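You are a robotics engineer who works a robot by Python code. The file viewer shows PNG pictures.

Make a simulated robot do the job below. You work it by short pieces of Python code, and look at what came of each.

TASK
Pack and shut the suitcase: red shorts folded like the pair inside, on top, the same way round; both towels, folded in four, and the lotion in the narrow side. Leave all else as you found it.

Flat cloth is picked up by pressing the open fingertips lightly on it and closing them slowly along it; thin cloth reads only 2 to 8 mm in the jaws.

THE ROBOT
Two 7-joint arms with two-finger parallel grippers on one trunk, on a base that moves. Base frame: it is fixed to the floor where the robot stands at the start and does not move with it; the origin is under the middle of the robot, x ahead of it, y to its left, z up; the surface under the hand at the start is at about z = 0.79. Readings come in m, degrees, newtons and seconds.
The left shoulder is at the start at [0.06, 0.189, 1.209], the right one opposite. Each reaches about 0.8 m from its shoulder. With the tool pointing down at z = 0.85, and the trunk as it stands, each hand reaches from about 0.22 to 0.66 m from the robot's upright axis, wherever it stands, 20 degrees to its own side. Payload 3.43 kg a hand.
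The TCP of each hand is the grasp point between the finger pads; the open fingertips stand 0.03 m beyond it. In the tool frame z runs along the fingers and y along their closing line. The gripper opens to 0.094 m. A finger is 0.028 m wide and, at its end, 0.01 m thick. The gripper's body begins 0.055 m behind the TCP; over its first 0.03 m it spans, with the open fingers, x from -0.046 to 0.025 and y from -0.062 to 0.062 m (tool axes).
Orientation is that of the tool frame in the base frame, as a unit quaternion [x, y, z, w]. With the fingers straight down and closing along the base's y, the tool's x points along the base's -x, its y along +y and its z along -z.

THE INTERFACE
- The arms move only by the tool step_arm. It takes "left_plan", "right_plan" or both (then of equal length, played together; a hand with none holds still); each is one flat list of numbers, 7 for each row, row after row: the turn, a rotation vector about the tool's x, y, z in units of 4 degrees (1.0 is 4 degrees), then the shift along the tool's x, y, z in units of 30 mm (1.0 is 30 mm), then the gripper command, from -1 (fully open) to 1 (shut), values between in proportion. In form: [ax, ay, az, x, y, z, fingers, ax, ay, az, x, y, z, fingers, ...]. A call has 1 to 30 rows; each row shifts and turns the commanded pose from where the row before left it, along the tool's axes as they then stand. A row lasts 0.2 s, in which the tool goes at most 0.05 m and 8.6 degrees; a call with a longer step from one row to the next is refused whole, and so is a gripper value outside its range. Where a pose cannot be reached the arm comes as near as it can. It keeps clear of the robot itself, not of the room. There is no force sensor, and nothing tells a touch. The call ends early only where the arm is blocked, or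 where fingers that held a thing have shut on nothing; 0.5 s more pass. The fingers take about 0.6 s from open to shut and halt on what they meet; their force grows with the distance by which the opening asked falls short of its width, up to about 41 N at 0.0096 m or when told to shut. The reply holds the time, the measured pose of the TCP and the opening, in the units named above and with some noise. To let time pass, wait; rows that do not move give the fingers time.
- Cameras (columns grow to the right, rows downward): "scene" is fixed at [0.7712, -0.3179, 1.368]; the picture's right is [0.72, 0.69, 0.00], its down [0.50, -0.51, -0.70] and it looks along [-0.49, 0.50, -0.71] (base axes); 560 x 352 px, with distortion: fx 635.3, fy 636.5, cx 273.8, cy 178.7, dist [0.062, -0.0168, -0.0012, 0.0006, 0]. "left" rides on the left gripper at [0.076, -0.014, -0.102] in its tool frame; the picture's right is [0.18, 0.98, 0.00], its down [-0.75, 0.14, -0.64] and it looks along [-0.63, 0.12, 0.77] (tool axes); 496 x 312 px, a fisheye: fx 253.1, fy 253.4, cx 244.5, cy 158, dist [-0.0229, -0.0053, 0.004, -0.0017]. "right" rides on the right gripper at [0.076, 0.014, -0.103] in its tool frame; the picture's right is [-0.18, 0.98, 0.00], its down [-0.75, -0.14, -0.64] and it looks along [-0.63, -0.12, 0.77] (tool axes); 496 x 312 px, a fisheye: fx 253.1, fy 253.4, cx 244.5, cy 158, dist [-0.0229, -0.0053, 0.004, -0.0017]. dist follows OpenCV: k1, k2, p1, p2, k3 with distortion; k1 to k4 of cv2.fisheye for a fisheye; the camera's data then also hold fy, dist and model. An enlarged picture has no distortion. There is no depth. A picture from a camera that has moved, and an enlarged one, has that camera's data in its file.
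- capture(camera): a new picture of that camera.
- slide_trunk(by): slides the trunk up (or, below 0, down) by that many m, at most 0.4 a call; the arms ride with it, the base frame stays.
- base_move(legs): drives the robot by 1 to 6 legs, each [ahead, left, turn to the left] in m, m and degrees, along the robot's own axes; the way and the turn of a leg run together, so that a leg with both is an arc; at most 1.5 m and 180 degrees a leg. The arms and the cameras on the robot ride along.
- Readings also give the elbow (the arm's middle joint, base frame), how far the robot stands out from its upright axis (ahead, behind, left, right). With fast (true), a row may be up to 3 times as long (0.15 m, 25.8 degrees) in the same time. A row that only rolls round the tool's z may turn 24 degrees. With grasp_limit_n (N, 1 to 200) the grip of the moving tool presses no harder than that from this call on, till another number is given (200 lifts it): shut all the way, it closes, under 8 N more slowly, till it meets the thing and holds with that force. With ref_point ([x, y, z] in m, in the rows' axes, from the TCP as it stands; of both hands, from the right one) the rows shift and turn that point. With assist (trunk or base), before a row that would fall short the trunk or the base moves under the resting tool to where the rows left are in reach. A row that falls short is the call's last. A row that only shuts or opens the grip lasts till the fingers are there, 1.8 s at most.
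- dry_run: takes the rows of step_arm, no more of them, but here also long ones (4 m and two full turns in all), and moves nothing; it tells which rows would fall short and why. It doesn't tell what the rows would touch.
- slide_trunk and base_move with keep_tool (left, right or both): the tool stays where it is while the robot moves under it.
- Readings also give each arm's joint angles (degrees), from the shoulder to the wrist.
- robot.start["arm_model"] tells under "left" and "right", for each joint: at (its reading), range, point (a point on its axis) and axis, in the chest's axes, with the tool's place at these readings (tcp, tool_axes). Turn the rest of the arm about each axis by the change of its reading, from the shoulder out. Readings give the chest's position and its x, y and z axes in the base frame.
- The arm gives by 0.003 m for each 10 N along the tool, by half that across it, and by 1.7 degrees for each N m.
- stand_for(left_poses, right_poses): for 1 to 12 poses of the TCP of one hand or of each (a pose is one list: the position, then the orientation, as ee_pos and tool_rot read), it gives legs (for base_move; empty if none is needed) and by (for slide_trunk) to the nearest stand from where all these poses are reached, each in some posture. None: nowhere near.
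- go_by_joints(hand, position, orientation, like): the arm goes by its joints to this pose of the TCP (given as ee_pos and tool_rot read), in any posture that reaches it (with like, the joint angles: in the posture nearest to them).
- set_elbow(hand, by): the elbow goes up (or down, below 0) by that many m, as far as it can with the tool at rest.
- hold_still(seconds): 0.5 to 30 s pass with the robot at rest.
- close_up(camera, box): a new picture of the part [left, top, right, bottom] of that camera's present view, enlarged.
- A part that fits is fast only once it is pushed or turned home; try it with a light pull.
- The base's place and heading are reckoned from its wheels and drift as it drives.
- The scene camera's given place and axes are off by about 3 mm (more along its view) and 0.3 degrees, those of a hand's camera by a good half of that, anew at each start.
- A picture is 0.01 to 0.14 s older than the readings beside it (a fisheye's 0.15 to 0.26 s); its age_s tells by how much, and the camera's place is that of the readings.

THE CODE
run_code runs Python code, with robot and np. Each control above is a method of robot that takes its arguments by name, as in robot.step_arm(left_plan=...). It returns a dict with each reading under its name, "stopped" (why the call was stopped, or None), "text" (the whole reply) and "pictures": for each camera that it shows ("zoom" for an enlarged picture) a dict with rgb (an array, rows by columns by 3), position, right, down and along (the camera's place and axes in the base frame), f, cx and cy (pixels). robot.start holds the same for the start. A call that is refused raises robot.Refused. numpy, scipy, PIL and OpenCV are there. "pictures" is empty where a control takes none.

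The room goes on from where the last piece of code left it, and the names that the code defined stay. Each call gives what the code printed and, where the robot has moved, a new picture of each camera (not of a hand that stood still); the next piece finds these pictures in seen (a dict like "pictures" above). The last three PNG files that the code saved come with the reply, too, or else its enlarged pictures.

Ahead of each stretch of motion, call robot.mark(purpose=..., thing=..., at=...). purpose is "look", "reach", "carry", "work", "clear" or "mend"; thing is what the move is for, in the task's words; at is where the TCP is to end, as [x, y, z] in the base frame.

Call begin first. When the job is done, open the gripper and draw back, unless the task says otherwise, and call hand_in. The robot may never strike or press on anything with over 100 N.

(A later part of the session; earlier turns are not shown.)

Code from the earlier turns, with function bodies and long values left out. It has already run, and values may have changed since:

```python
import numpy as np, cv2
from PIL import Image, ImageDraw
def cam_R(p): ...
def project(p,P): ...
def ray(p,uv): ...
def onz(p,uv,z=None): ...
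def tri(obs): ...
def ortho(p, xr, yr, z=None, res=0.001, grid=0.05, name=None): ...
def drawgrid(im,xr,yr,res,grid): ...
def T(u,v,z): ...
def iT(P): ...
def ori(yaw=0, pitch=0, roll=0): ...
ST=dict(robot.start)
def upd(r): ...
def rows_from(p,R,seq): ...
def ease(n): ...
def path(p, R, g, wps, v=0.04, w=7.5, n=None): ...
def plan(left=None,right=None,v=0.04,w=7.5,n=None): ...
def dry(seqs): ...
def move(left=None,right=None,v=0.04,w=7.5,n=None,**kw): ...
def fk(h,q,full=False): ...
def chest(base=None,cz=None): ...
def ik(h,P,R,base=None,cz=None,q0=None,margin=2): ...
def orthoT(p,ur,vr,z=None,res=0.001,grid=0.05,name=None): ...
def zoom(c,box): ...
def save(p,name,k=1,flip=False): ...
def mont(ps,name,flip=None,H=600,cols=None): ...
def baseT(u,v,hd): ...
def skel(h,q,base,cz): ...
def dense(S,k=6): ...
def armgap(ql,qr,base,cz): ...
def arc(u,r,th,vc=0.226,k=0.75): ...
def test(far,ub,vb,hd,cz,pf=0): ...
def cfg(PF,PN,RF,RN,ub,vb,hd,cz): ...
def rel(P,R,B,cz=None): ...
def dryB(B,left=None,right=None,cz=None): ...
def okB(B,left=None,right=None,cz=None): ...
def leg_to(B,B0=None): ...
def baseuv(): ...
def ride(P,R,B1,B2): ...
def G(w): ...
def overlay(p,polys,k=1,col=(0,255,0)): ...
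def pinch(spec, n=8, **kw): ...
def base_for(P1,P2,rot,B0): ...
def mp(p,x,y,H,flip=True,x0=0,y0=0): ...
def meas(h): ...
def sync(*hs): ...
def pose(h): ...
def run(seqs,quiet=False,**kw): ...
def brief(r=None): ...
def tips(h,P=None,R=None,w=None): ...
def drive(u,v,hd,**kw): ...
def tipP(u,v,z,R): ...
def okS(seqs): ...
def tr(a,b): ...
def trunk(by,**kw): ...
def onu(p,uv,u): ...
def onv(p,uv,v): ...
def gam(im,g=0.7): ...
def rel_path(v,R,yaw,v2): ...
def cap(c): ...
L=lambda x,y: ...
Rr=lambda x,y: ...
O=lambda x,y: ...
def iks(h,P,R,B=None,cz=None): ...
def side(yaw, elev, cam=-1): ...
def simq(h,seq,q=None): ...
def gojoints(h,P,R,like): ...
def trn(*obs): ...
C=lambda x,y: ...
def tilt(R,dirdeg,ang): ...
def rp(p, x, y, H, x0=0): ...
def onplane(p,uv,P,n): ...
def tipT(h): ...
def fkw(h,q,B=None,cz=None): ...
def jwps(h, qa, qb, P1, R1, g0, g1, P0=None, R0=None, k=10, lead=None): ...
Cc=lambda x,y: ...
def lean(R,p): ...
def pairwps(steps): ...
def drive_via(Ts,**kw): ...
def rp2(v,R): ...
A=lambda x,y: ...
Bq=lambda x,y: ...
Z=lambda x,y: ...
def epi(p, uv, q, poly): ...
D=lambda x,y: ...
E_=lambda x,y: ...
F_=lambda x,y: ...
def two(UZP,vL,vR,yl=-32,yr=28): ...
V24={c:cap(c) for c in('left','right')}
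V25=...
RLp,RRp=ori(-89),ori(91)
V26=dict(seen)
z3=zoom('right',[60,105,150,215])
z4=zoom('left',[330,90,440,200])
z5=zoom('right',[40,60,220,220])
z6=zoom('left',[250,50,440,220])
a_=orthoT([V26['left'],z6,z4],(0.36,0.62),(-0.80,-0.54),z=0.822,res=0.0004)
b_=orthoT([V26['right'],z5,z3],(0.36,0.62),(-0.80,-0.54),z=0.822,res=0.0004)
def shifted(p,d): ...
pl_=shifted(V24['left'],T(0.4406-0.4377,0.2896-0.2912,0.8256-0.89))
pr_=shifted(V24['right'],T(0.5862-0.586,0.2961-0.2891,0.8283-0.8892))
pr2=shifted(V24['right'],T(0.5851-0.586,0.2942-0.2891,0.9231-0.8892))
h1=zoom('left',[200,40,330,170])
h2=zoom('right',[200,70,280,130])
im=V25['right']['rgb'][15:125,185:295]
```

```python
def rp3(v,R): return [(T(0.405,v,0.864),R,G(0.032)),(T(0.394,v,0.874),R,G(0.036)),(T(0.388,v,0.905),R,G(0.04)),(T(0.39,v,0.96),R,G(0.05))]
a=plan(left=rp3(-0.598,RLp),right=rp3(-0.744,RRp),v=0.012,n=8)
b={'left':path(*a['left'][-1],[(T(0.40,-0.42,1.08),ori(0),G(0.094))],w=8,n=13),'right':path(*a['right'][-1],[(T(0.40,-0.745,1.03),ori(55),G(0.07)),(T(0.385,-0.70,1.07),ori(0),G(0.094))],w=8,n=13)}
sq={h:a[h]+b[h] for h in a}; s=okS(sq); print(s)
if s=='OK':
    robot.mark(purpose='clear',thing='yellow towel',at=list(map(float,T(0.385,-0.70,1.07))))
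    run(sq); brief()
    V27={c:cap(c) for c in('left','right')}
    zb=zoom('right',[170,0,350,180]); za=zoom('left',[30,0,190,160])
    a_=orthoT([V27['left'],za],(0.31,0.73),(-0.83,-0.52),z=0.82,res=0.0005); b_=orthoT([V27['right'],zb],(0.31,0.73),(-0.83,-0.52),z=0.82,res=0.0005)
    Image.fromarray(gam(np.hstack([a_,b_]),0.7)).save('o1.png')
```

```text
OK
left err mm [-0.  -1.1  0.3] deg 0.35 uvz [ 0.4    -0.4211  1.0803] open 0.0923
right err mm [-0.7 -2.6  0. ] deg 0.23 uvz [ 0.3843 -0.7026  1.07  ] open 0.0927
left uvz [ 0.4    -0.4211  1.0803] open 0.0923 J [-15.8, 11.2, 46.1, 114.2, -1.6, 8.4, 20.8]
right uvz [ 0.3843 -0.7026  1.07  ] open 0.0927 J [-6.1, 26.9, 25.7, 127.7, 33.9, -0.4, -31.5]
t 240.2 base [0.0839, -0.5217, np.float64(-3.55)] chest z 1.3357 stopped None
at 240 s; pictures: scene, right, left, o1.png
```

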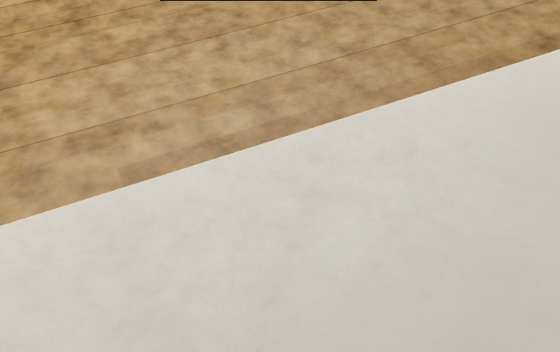

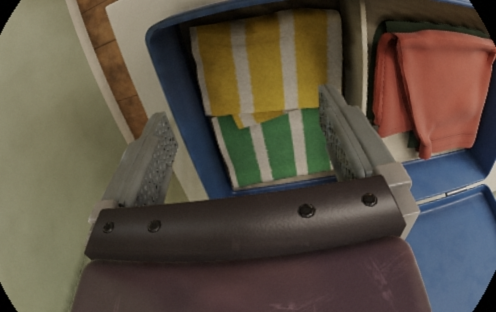

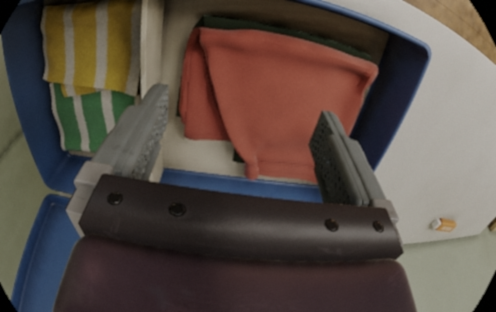

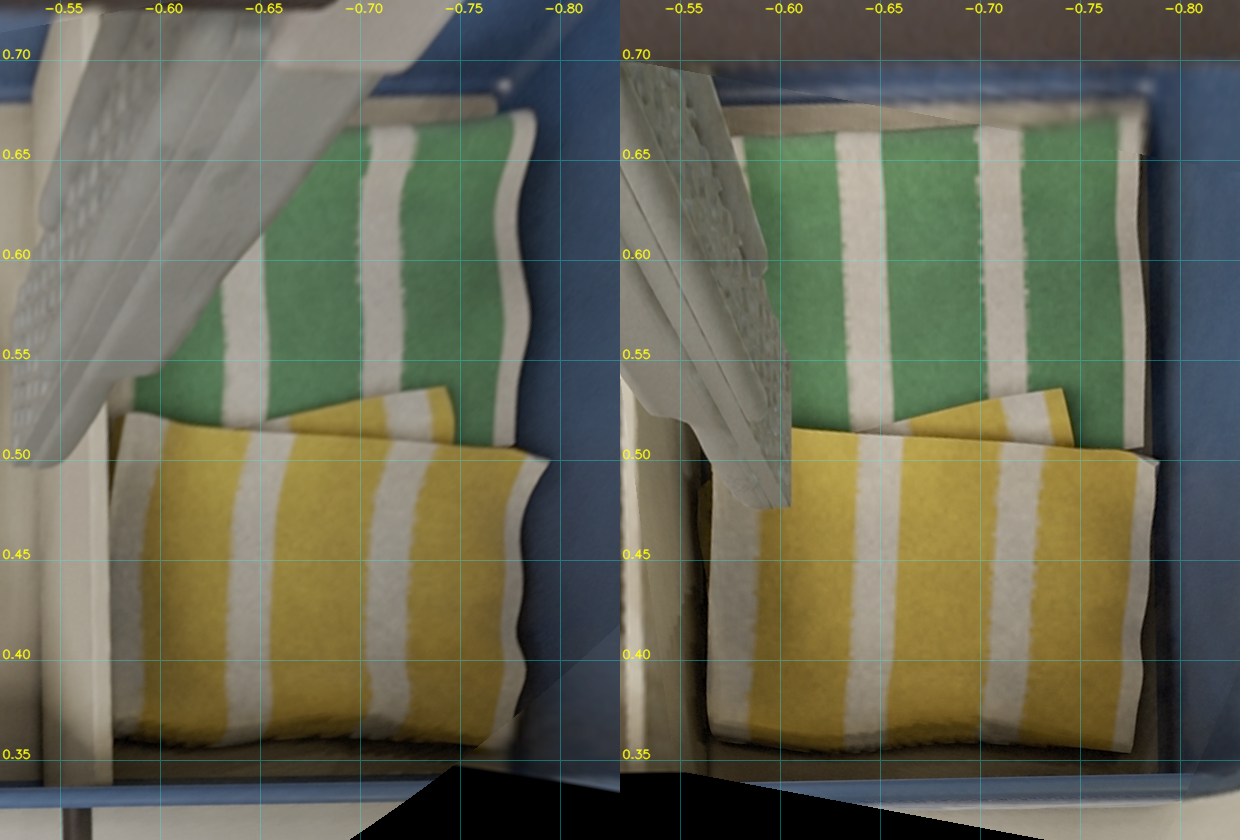

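```python
z7=zoom('right',[205,95,285,150]); z8=zoom('left',[40,60,110,120])
mont([gam(z7['rgb'],0.6),gam(z8['rgb'],0.6)],'m1.png',[1,1],H=600)
uvr=project(z7,T(0.536,-0.741,0.82)); uvl=project(z8,T(0.5365,-0.742,0.82))
print(trn((z7,uvr),(z3,mp(z3,417,380,600))), trn((z7,uvr),(z8,uvl)))
# green stripe corner beside it
print(trn((z7,project(z7,T(0.5335,-0.7225,0.82))),(z3,mp(z3,374,341,600))))
```

```text
(array([ 0.538 , -0.7427,  0.8243]), [0.0045, 0.0045]) (array([ 0.5355, -0.7409,  0.8212]), [0.0003, 0.0003])
(array([ 0.5458, -0.7266,  0.8124]), [0.007, 0.007])
at 240 s; pictures: m1.png
```

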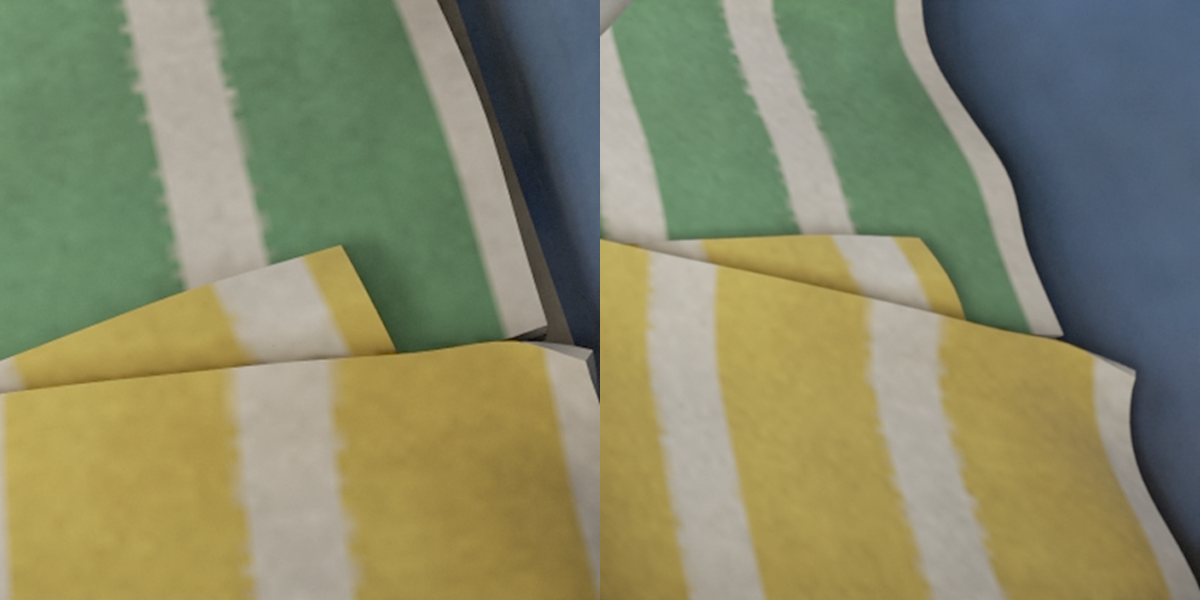

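```python
brief()
pl=cap('left'); pr=cap('right')
mont([pl,pr],'m.png',[True,True],600)
import inspect
```

```text
left uvz [ 0.4    -0.4211  1.0803] open 0.0923 J [-15.8, 11.2, 46.1, 114.2, -1.6, 8.4, 20.8]
right uvz [ 0.3843 -0.7026  1.07  ] open 0.0927 J [-6.1, 26.9, 25.7, 127.7, 33.9, -0.4, -31.5]
t 240.2 base [0.0839, -0.5217, np.float64(-3.55)] chest z 1.3357 stopped None
at 240 s; pictures: m.png
```

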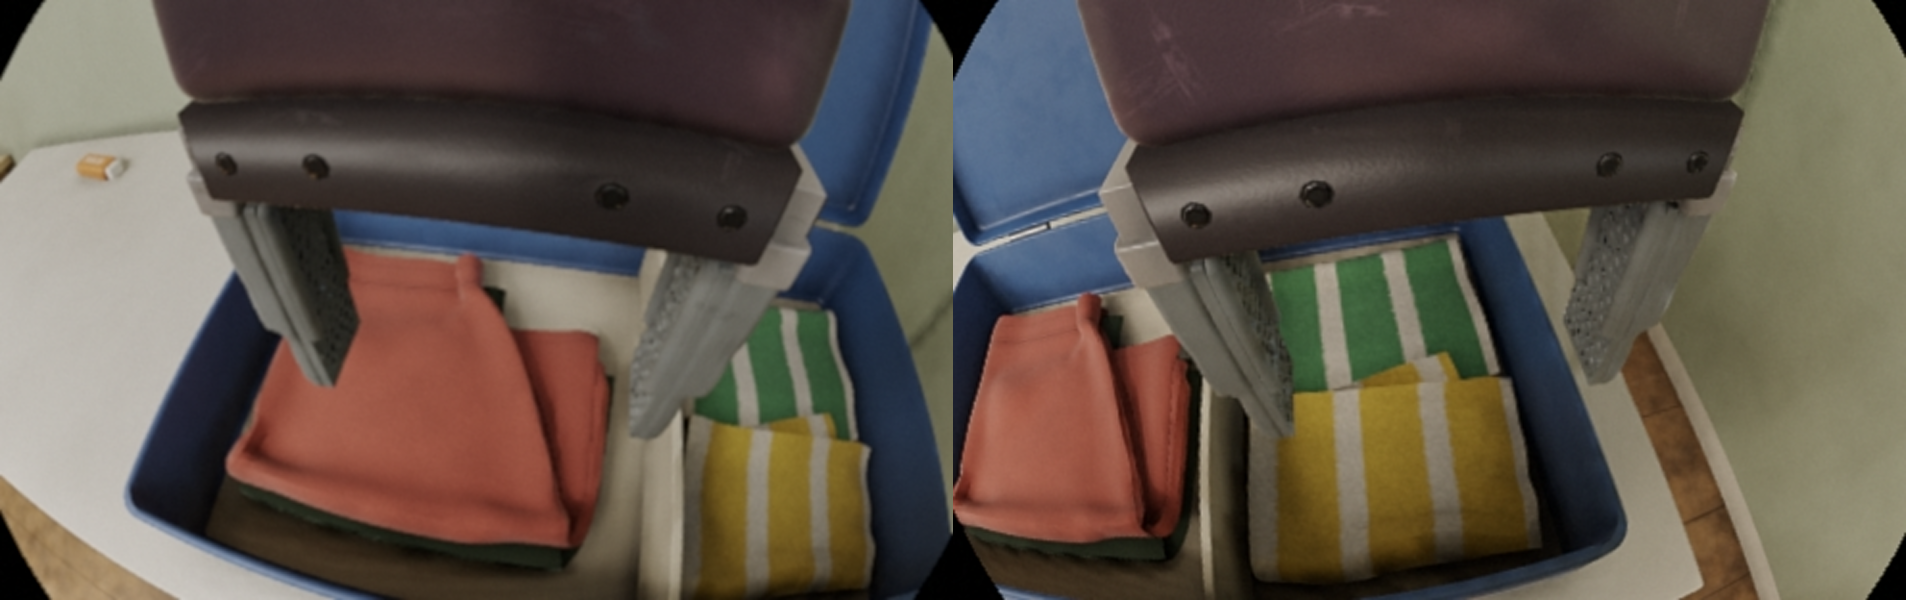

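```python
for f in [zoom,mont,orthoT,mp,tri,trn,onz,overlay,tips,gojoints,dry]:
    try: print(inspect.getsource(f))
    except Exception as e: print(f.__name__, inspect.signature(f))
z1=zoom('right',[190,0,350,190])
mont([z1],'m.png',[True],900)
orthoT([z1],(0.33,0.72),(-0.82,-0.52),0.823,0.0005,'o.png')
```

```text
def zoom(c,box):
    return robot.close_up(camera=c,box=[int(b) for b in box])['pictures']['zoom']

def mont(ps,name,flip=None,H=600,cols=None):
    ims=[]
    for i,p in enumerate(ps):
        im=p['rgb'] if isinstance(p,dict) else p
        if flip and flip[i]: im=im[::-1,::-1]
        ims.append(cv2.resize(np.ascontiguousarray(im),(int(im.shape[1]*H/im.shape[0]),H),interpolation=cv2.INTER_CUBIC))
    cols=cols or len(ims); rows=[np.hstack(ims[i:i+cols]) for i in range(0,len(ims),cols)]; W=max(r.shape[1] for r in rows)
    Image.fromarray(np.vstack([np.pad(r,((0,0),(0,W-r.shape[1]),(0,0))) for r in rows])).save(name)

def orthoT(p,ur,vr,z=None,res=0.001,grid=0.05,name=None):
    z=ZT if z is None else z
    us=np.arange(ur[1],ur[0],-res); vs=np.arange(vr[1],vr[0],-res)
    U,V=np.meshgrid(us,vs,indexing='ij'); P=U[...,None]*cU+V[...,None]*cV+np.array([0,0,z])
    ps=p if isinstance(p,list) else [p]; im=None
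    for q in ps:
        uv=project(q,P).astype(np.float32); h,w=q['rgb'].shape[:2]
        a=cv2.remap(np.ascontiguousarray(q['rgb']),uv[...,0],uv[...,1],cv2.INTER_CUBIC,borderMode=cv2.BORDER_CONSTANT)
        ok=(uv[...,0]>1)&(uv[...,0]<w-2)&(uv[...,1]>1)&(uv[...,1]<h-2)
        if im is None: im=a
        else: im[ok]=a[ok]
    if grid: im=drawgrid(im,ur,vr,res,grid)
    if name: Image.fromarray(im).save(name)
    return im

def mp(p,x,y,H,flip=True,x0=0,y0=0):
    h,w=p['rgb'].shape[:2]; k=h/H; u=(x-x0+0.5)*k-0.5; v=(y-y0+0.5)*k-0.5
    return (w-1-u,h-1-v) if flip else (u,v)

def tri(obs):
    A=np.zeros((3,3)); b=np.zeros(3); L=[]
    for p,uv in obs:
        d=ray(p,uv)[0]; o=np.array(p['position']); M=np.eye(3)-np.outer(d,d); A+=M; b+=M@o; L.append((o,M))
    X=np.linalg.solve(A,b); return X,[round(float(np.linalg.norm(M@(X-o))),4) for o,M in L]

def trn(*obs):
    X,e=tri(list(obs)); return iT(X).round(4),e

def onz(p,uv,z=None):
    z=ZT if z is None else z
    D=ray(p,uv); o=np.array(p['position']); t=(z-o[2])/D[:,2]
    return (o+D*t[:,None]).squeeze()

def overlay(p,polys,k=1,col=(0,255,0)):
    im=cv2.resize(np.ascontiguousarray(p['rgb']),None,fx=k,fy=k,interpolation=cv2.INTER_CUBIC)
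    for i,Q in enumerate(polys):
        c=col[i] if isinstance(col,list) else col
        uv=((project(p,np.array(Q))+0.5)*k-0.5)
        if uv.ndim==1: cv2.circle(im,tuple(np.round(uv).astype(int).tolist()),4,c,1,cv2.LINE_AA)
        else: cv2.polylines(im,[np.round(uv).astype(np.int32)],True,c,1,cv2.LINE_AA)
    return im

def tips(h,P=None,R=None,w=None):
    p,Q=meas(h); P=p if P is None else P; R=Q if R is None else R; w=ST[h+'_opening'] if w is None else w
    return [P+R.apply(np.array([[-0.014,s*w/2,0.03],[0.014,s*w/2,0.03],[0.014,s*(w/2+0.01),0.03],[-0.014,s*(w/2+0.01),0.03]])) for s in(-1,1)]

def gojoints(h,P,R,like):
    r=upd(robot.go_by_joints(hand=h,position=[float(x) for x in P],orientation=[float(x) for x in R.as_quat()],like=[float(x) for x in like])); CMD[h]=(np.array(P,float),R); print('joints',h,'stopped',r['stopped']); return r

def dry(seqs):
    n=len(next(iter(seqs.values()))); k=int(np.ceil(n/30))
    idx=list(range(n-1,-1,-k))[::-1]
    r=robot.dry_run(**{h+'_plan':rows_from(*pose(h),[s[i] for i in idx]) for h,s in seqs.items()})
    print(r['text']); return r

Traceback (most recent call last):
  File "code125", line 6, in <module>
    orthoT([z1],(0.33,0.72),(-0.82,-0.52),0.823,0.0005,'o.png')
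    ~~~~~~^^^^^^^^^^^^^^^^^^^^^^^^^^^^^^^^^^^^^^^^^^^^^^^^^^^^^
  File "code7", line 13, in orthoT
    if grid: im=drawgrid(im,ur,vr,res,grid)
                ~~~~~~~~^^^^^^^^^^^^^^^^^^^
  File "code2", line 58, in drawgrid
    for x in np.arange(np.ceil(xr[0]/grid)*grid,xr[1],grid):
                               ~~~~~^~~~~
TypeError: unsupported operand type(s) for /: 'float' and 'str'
at 240 s; pictures: m.png
```

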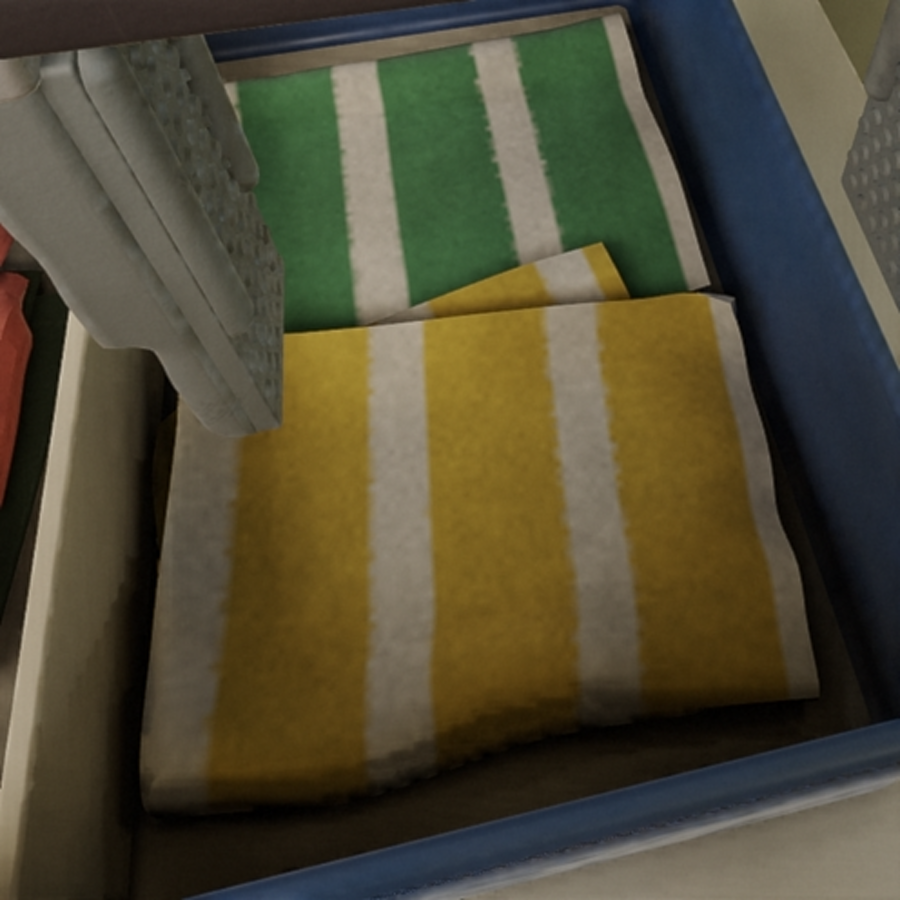

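```python
zA=z1
Rm=ori(0,8,-20)
# lowest corner of the shut fingertips
cs=np.array([[x,y,0.03] for x in(-0.014,0.014) for y in(-0.01,0.01)])
low=cs[np.argmin(Rm.apply(cs)[:,2])]; print(low, iT(Rm.apply(low)).round(4))
def cornerP(u,v,z,R=Rm): return T(u,v,z)-R.apply(low)
P1=cornerP(0.516,-0.724,0.848)
print(iT(P1))
sq=plan(right=[(T(0.47,-0.71,0.97),ori(0,6,-14),0.7),(P1,Rm,1.0)],v=0.035)
print(len(sq['right']),okS(sq))
dry(sq);
```

```text
[0.014 0.01  0.03 ] [-0.0097 -0.0014 -0.0332]
[ 0.52568856 -0.72256978  0.88116755]
9 OK
every row is in reach
at 240 s; pictures: scene
```

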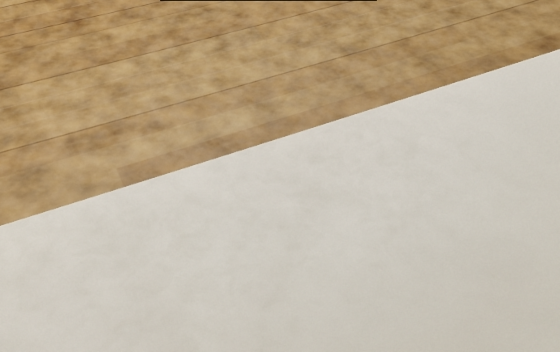

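```python
robot.mark(purpose='mend',thing='stray inner corner of the yellow towel',at=[float(x) for x in cornerP(0.516,-0.724,0.819)])
run(sq)
brief()
pB=cap('right'); zB=zoom('right',[150,20,370,240])
im=overlay(zB,[T(0.536,-0.741,0.822),T(0.516,-0.724,0.82)]+tips('right'),k=1)
mont([pB,im],'m.png',[True,True],700)
```

```text
right err mm [-0.1 -3.4 -0.2] deg 0.22 uvz [ 0.5256 -0.726   0.881 ] open 0.0
left uvz [ 0.3998 -0.4209  1.0803] open 0.0923 J [-15.9, 11.1, 46.2, 114.3, -1.7, 8.4, 21.0]
right uvz [ 0.5256 -0.726   0.881 ] open 0.0 J [-12.5, 85.6, -5.5, 96.9, 84.1, -21.2, -77.4]
t 243.0 base [0.0839, -0.5217, np.float64(-3.55)] chest z 1.3357 stopped None
at 243 s; pictures: scene, right, m.png
```

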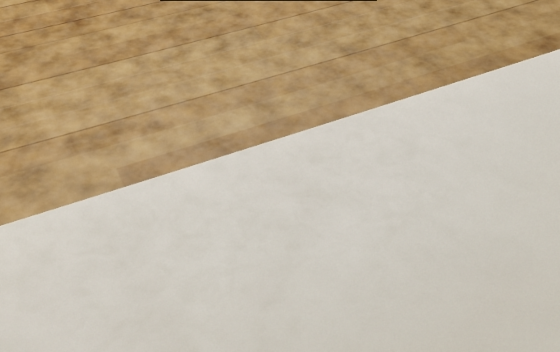

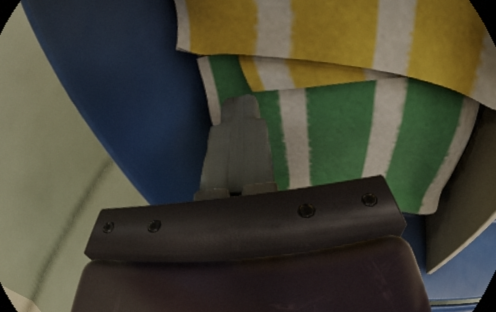

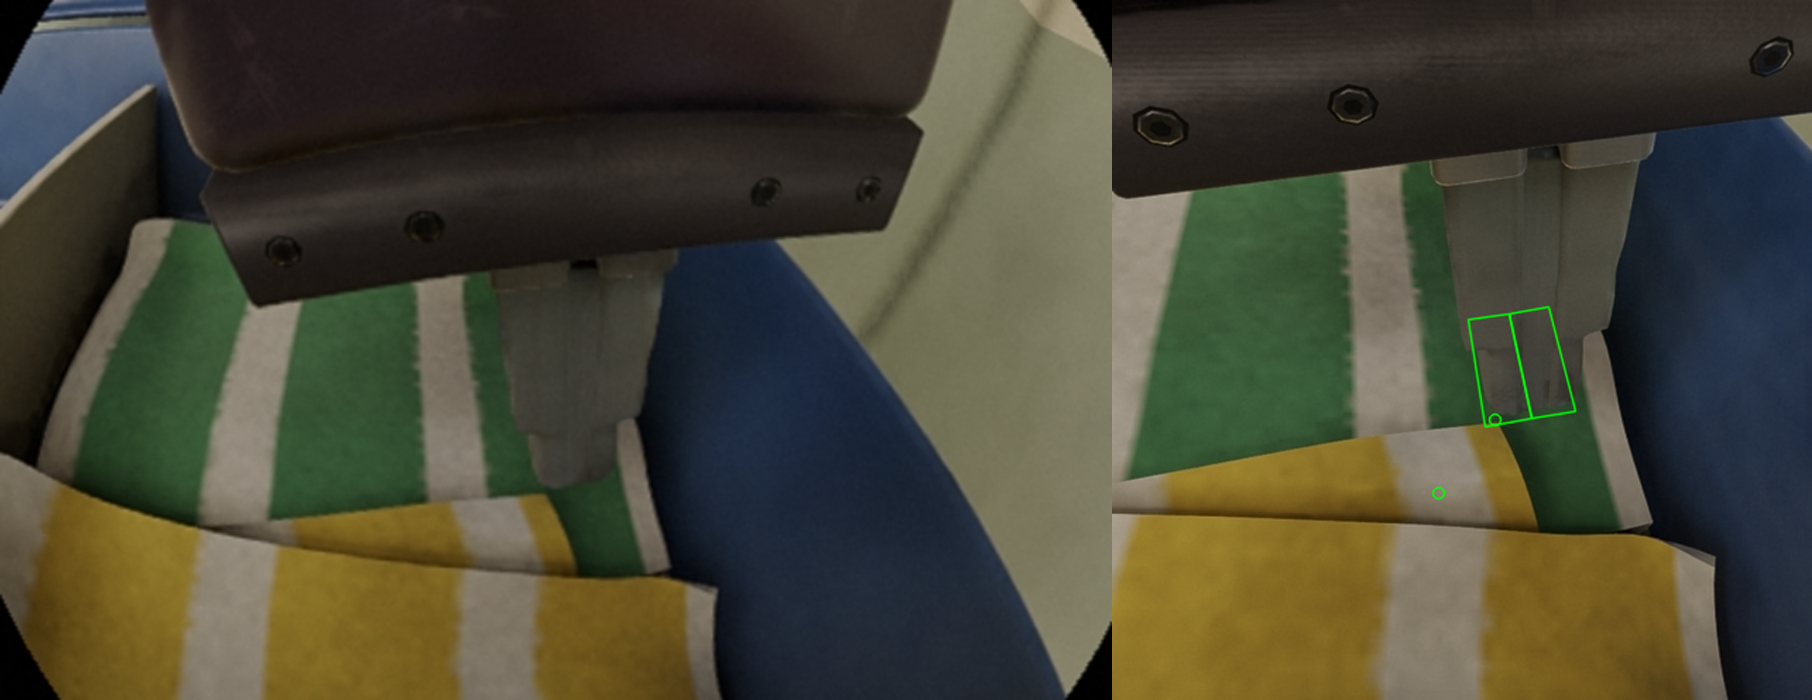

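```python
for a,b in [((601,242),(1502,425)),((534,263),(1380,436)),((582,250),(1465,428)),((708,287),(1651,522)),((734,302),(1715,566))]:
    print(trn((zA,mp(zA,*a,900)),(zB,mp(zB,*b,700,True,1112))))
print({k:(iT(np.array(v)).round(3) if 'elbow' in k else None) for k,v in ST.items() if 'elbow' in k})
print(ST.keys())
```

```text
(array([ 0.5287, -0.739 ,  0.8305]), [0.0004, 0.0004])
(array([ 0.5308, -0.7104,  0.8202]), [0.0002, 0.0002])
(array([ 0.5304, -0.7311,  0.8252]), [0.0002, 0.0002])
(array([ 0.5076, -0.7809,  0.8182]), [0.0007, 0.0007])
(array([ 0.4912, -0.7859,  0.8307]), [0.0, 0.0])
{'left_elbow': array([ 0.328, -0.397,  1.549]), 'right_elbow': array([ 0.447, -0.663,  1.341])}
dict_keys(['stopped', 'text', 't', 'left_ee_pos', 'left_tool_rot', 'left_opening', 'left_joint angles', 'left_elbow', 'right_ee_pos', 'right_tool_rot', 'right_opening', 'right_joint angles', 'right_elbow', 'trunk travel left (down, up)', 'robot x, y, heading', 'stands out', 'chest position', 'chest axes', 'pictures', 'arm_model', "left joints allow a turn about the tool's z of", "right joints allow a turn about the tool's z of", 'stopped in row 7 (right hand)'])
at 243 s; pictures: none, as the robot has not moved
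```

```python
pics={k:v for k,v in globals().items() if isinstance(v,dict) and 'rgb' in v}
def yel(im):
    hsv=cv2.cvtColor(np.ascontiguousarray(im),cv2.COLOR_RGB2HSV)
    return ((hsv[...,0]>20)&(hsv[...,0]<30)&(hsv[...,1]>170)&(hsv[...,2]>80)).mean()
L=[(k,round(yel(v['rgb']),3),v['rgb'].shape,v.get('t')) for k,v in pics.items()]
L=[x for x in L if x[1]>0.01]
print(len(L)); print([(a,b) for a,b,c,d in L])
ims=[]
for k,_,_,_ in L:
    im=pics[k]['rgb']; im=cv2.resize(np.ascontiguousarray(im[::-1,::-1]),(270,190)); cv2.putText(im,k,(3,16),0,0.6,(255,255,255),2); ims.append(im)
mont(ims[:49],'m.png',None,190,7)
```

```text
27
[('z1', np.float64(0.115)), ('za', np.float64(0.082)), ('zb', np.float64(0.125)), ('zc', np.float64(0.183)), ('pl', np.float64(0.021)), ('pr', np.float64(0.032)), ('ya', np.float64(0.014)), ('yb', np.float64(0.021)), ('yc', np.float64(0.04)), ('yd', np.float64(0.105)), ('ye', np.float64(0.044)), ('yd2', np.float64(0.185)), ('yf', np.float64(0.058)), ('yg', np.float64(0.116)), ('sc', np.float64(0.091)), ('z3', np.float64(0.033)), ('z4', np.float64(0.09)), ('z5', np.float64(0.012)), ('z6', np.float64(0.062)), ('pr_', np.float64(0.029)), ('pr2', np.float64(0.029)), ('h1', np.float64(0.1)), ('z7', np.float64(0.302)), ('z8', np.float64(0.3)), ('zA', np.float64(0.115)), ('pB', np.float64(0.093)), ('zB', np.float64(0.18))]
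at 243 s; pictures: m.png
```

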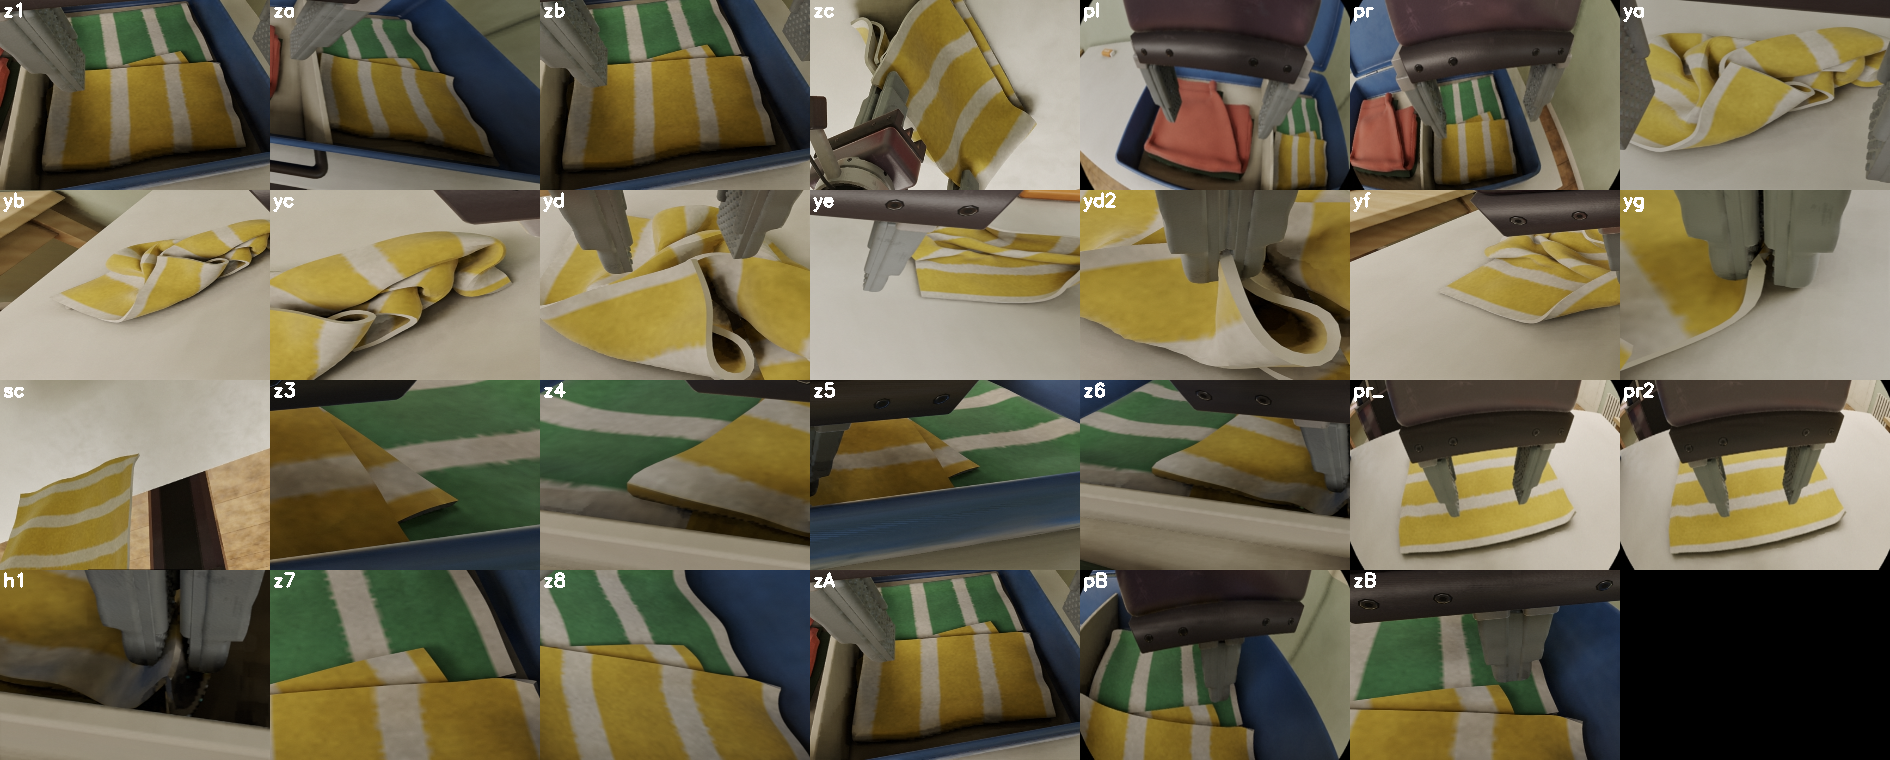

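```python
mont([gam(pics[k]['rgb']) if k in('z3','z5') else pics[k]['rgb'] for k in ['z3','z5','sc','zc','yc','yf']],'m.png',[True]*6,460,3)
mont([pics[k] for k in ['z7','z8']],'m2.png',[True]*2,650)
```

```text
at 243 s; pictures: m.png, m2.png
```

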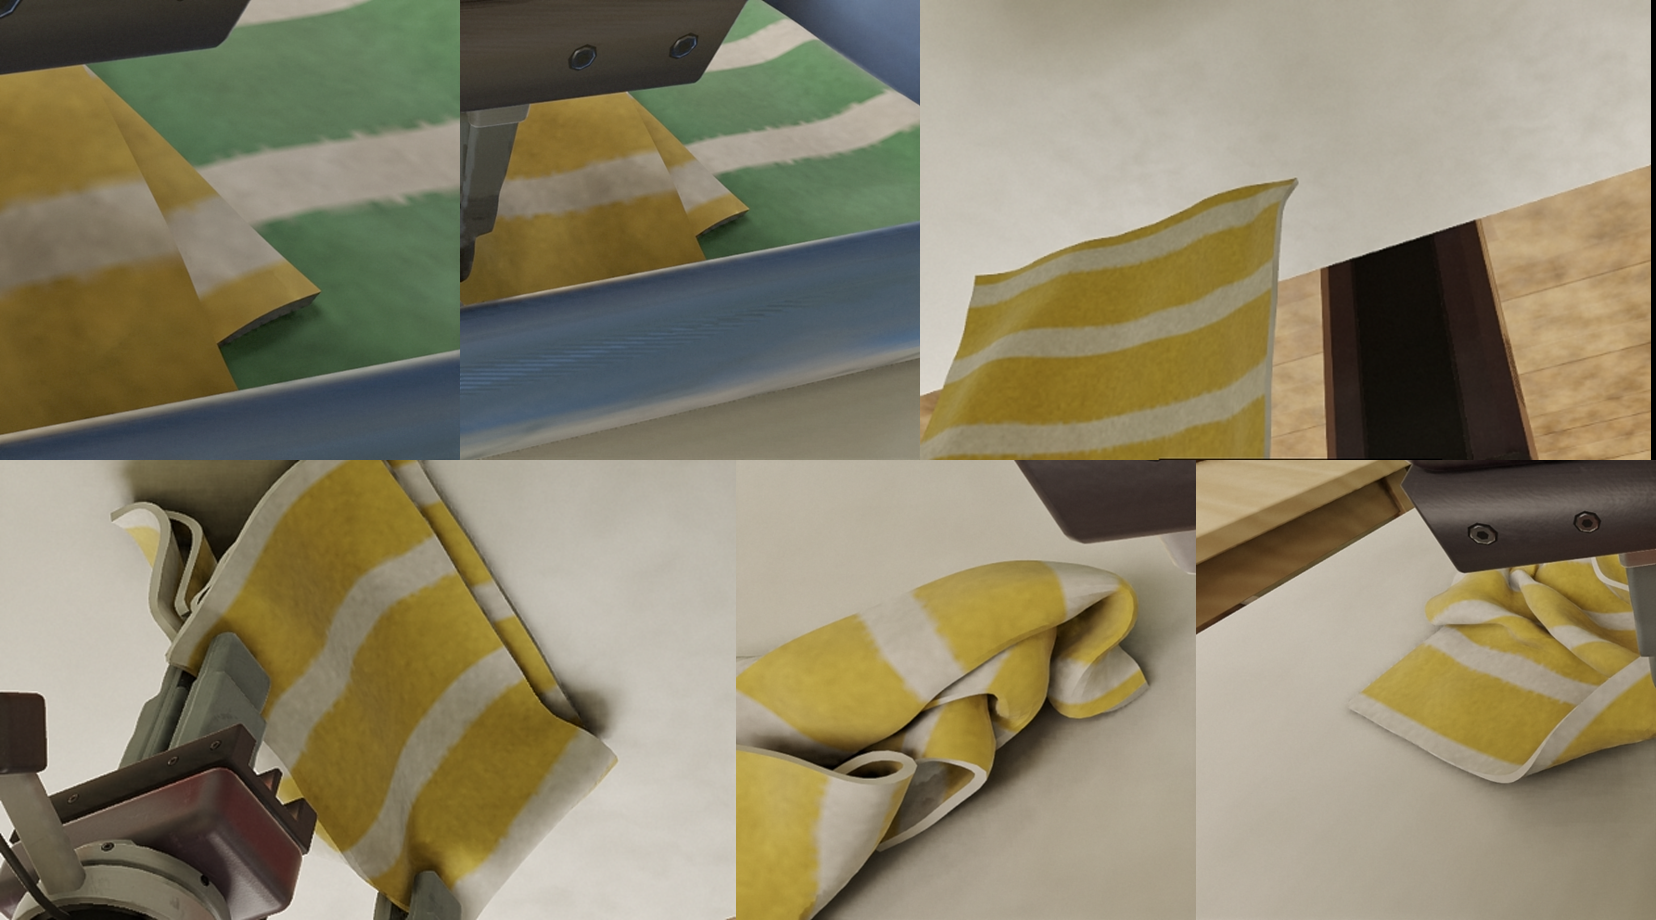

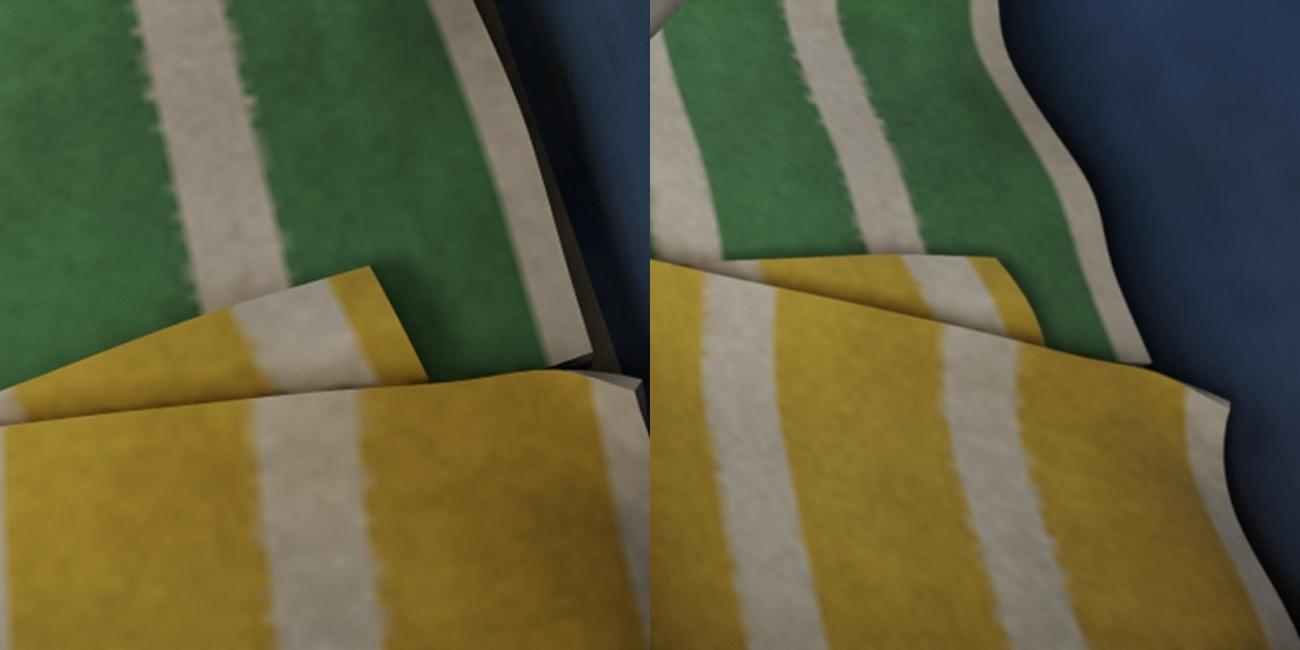

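```python
move(right=[(cornerP(0.516,-0.722,0.8165),Rm,1.0)],v=0.012)
zC=zoom('right',[180,30,320,150]); pC=cap('right')
mont([pC,zC],'m.png',[True,True],650)
```

```text
right err mm [-0.3 -4.   0.2] deg 0.31 uvz [ 0.5254 -0.7246  0.8499] open 0.0
at 244 s; pictures: scene, right, m.png
```

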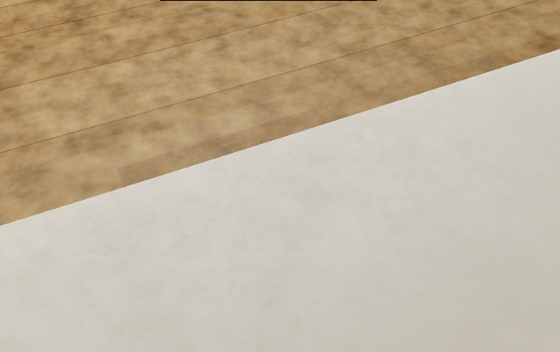

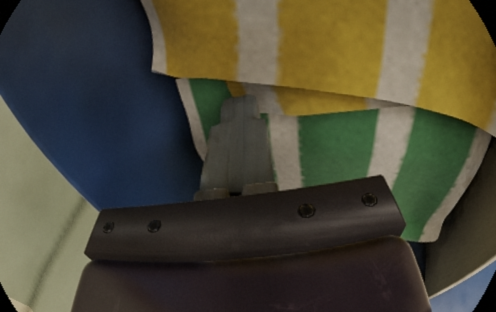

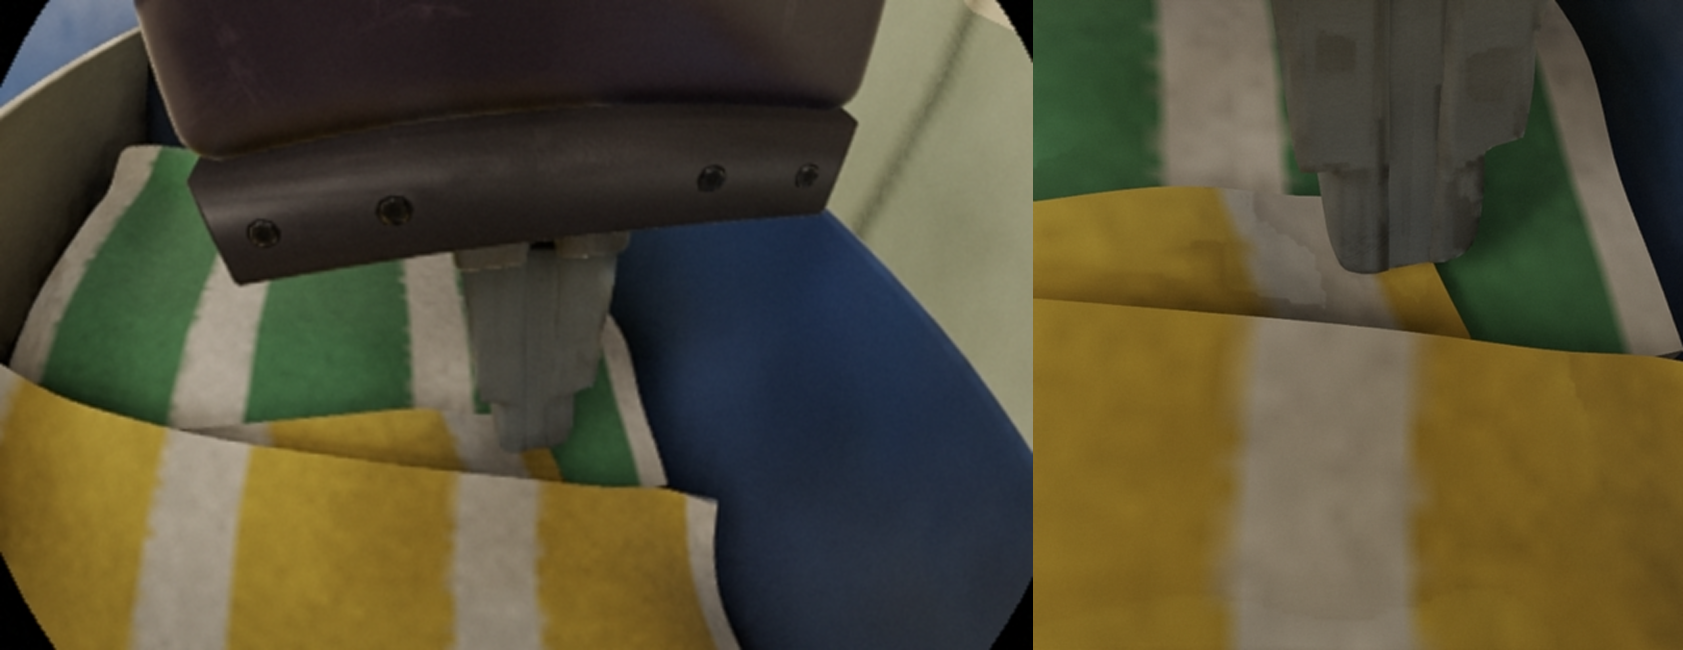

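```python
move(right=[(cornerP(0.514,-0.740,0.8165),Rm,1.0)],v=0.006)
zC2=zoom('right',[180,30,320,150]); pC2=cap('right')
mont([pC2,zC2],'m.png',[True,True],650)
a=orthoT([pC],(0.44,0.70),(-0.82,-0.54),0.821,0.0005); b=orthoT([pC2],(0.44,0.70),(-0.82,-0.54),0.821,0.0005)
mont([a,b],'o.png',None,700)
```

```text
right err mm [-0.3 -3.4 -0.6] deg 0.22 uvz [ 0.5234 -0.742   0.8491] open 0.0
at 246 s; pictures: scene, right, m.png, o.png
```

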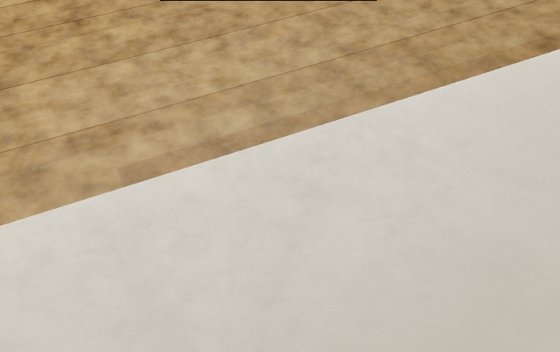

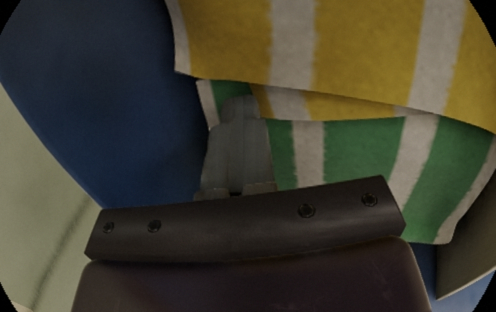

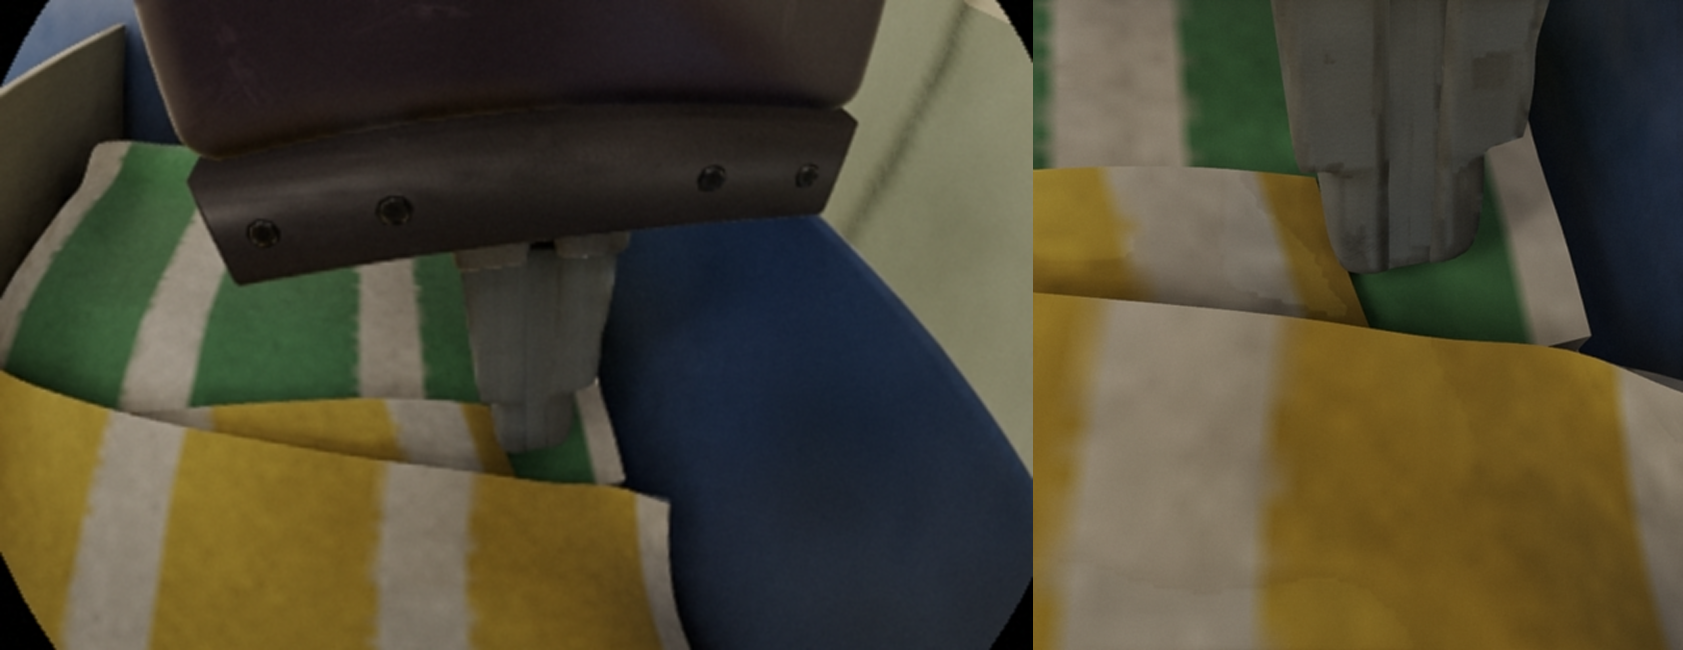

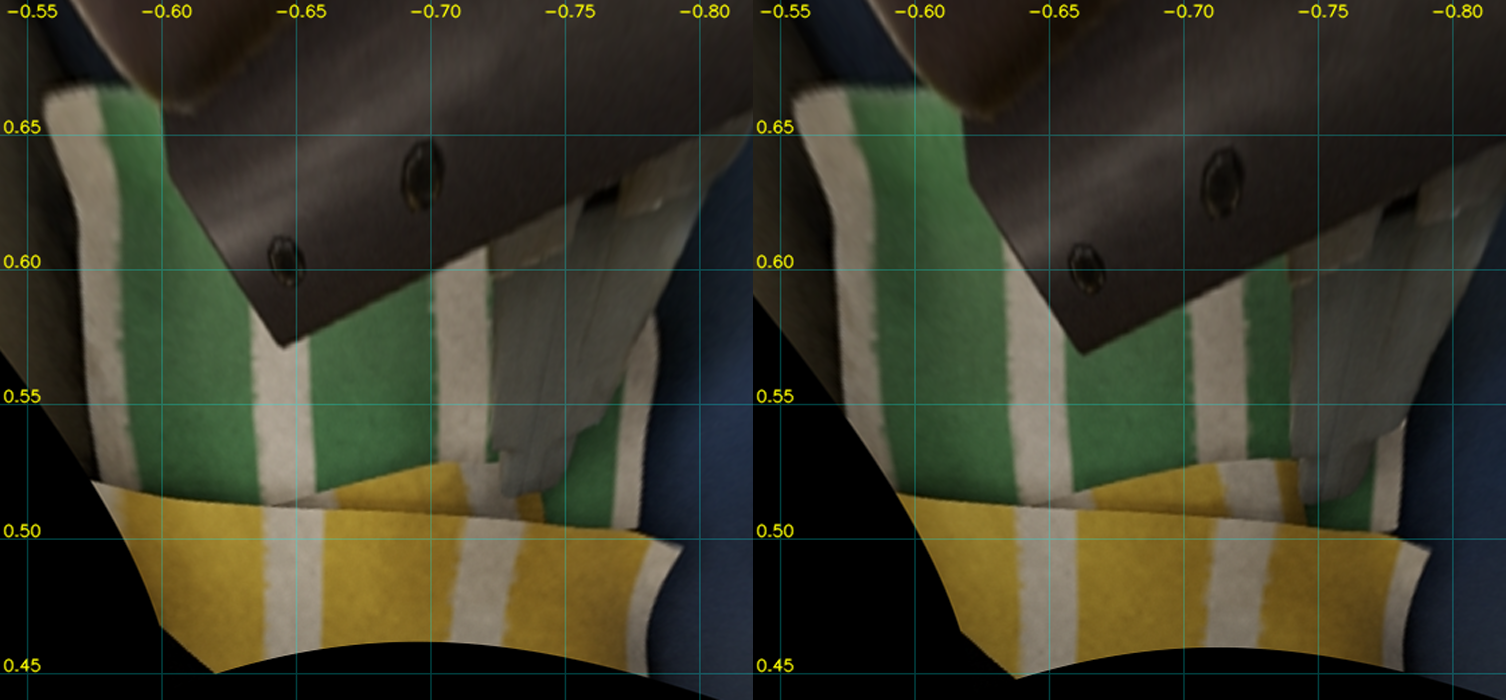

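```python
move(right=[(cornerP(0.515,-0.738,0.832),Rm,1.0),(cornerP(0.516,-0.720,0.832),Rm,1.0),(cornerP(0.516,-0.718,0.8125),Rm,1.0)],v=0.011)
pC3=cap('right'); zC3=zoom('right',[180,30,320,150])
mont([pC3,zC3],'m.png',[True,True],650)
```

```text
right err mm [-0.3 -3.2  0. ] deg 0.37 uvz [ 0.5254 -0.7197  0.8457] open 0.0
at 247 s; pictures: scene, right, m.png
```

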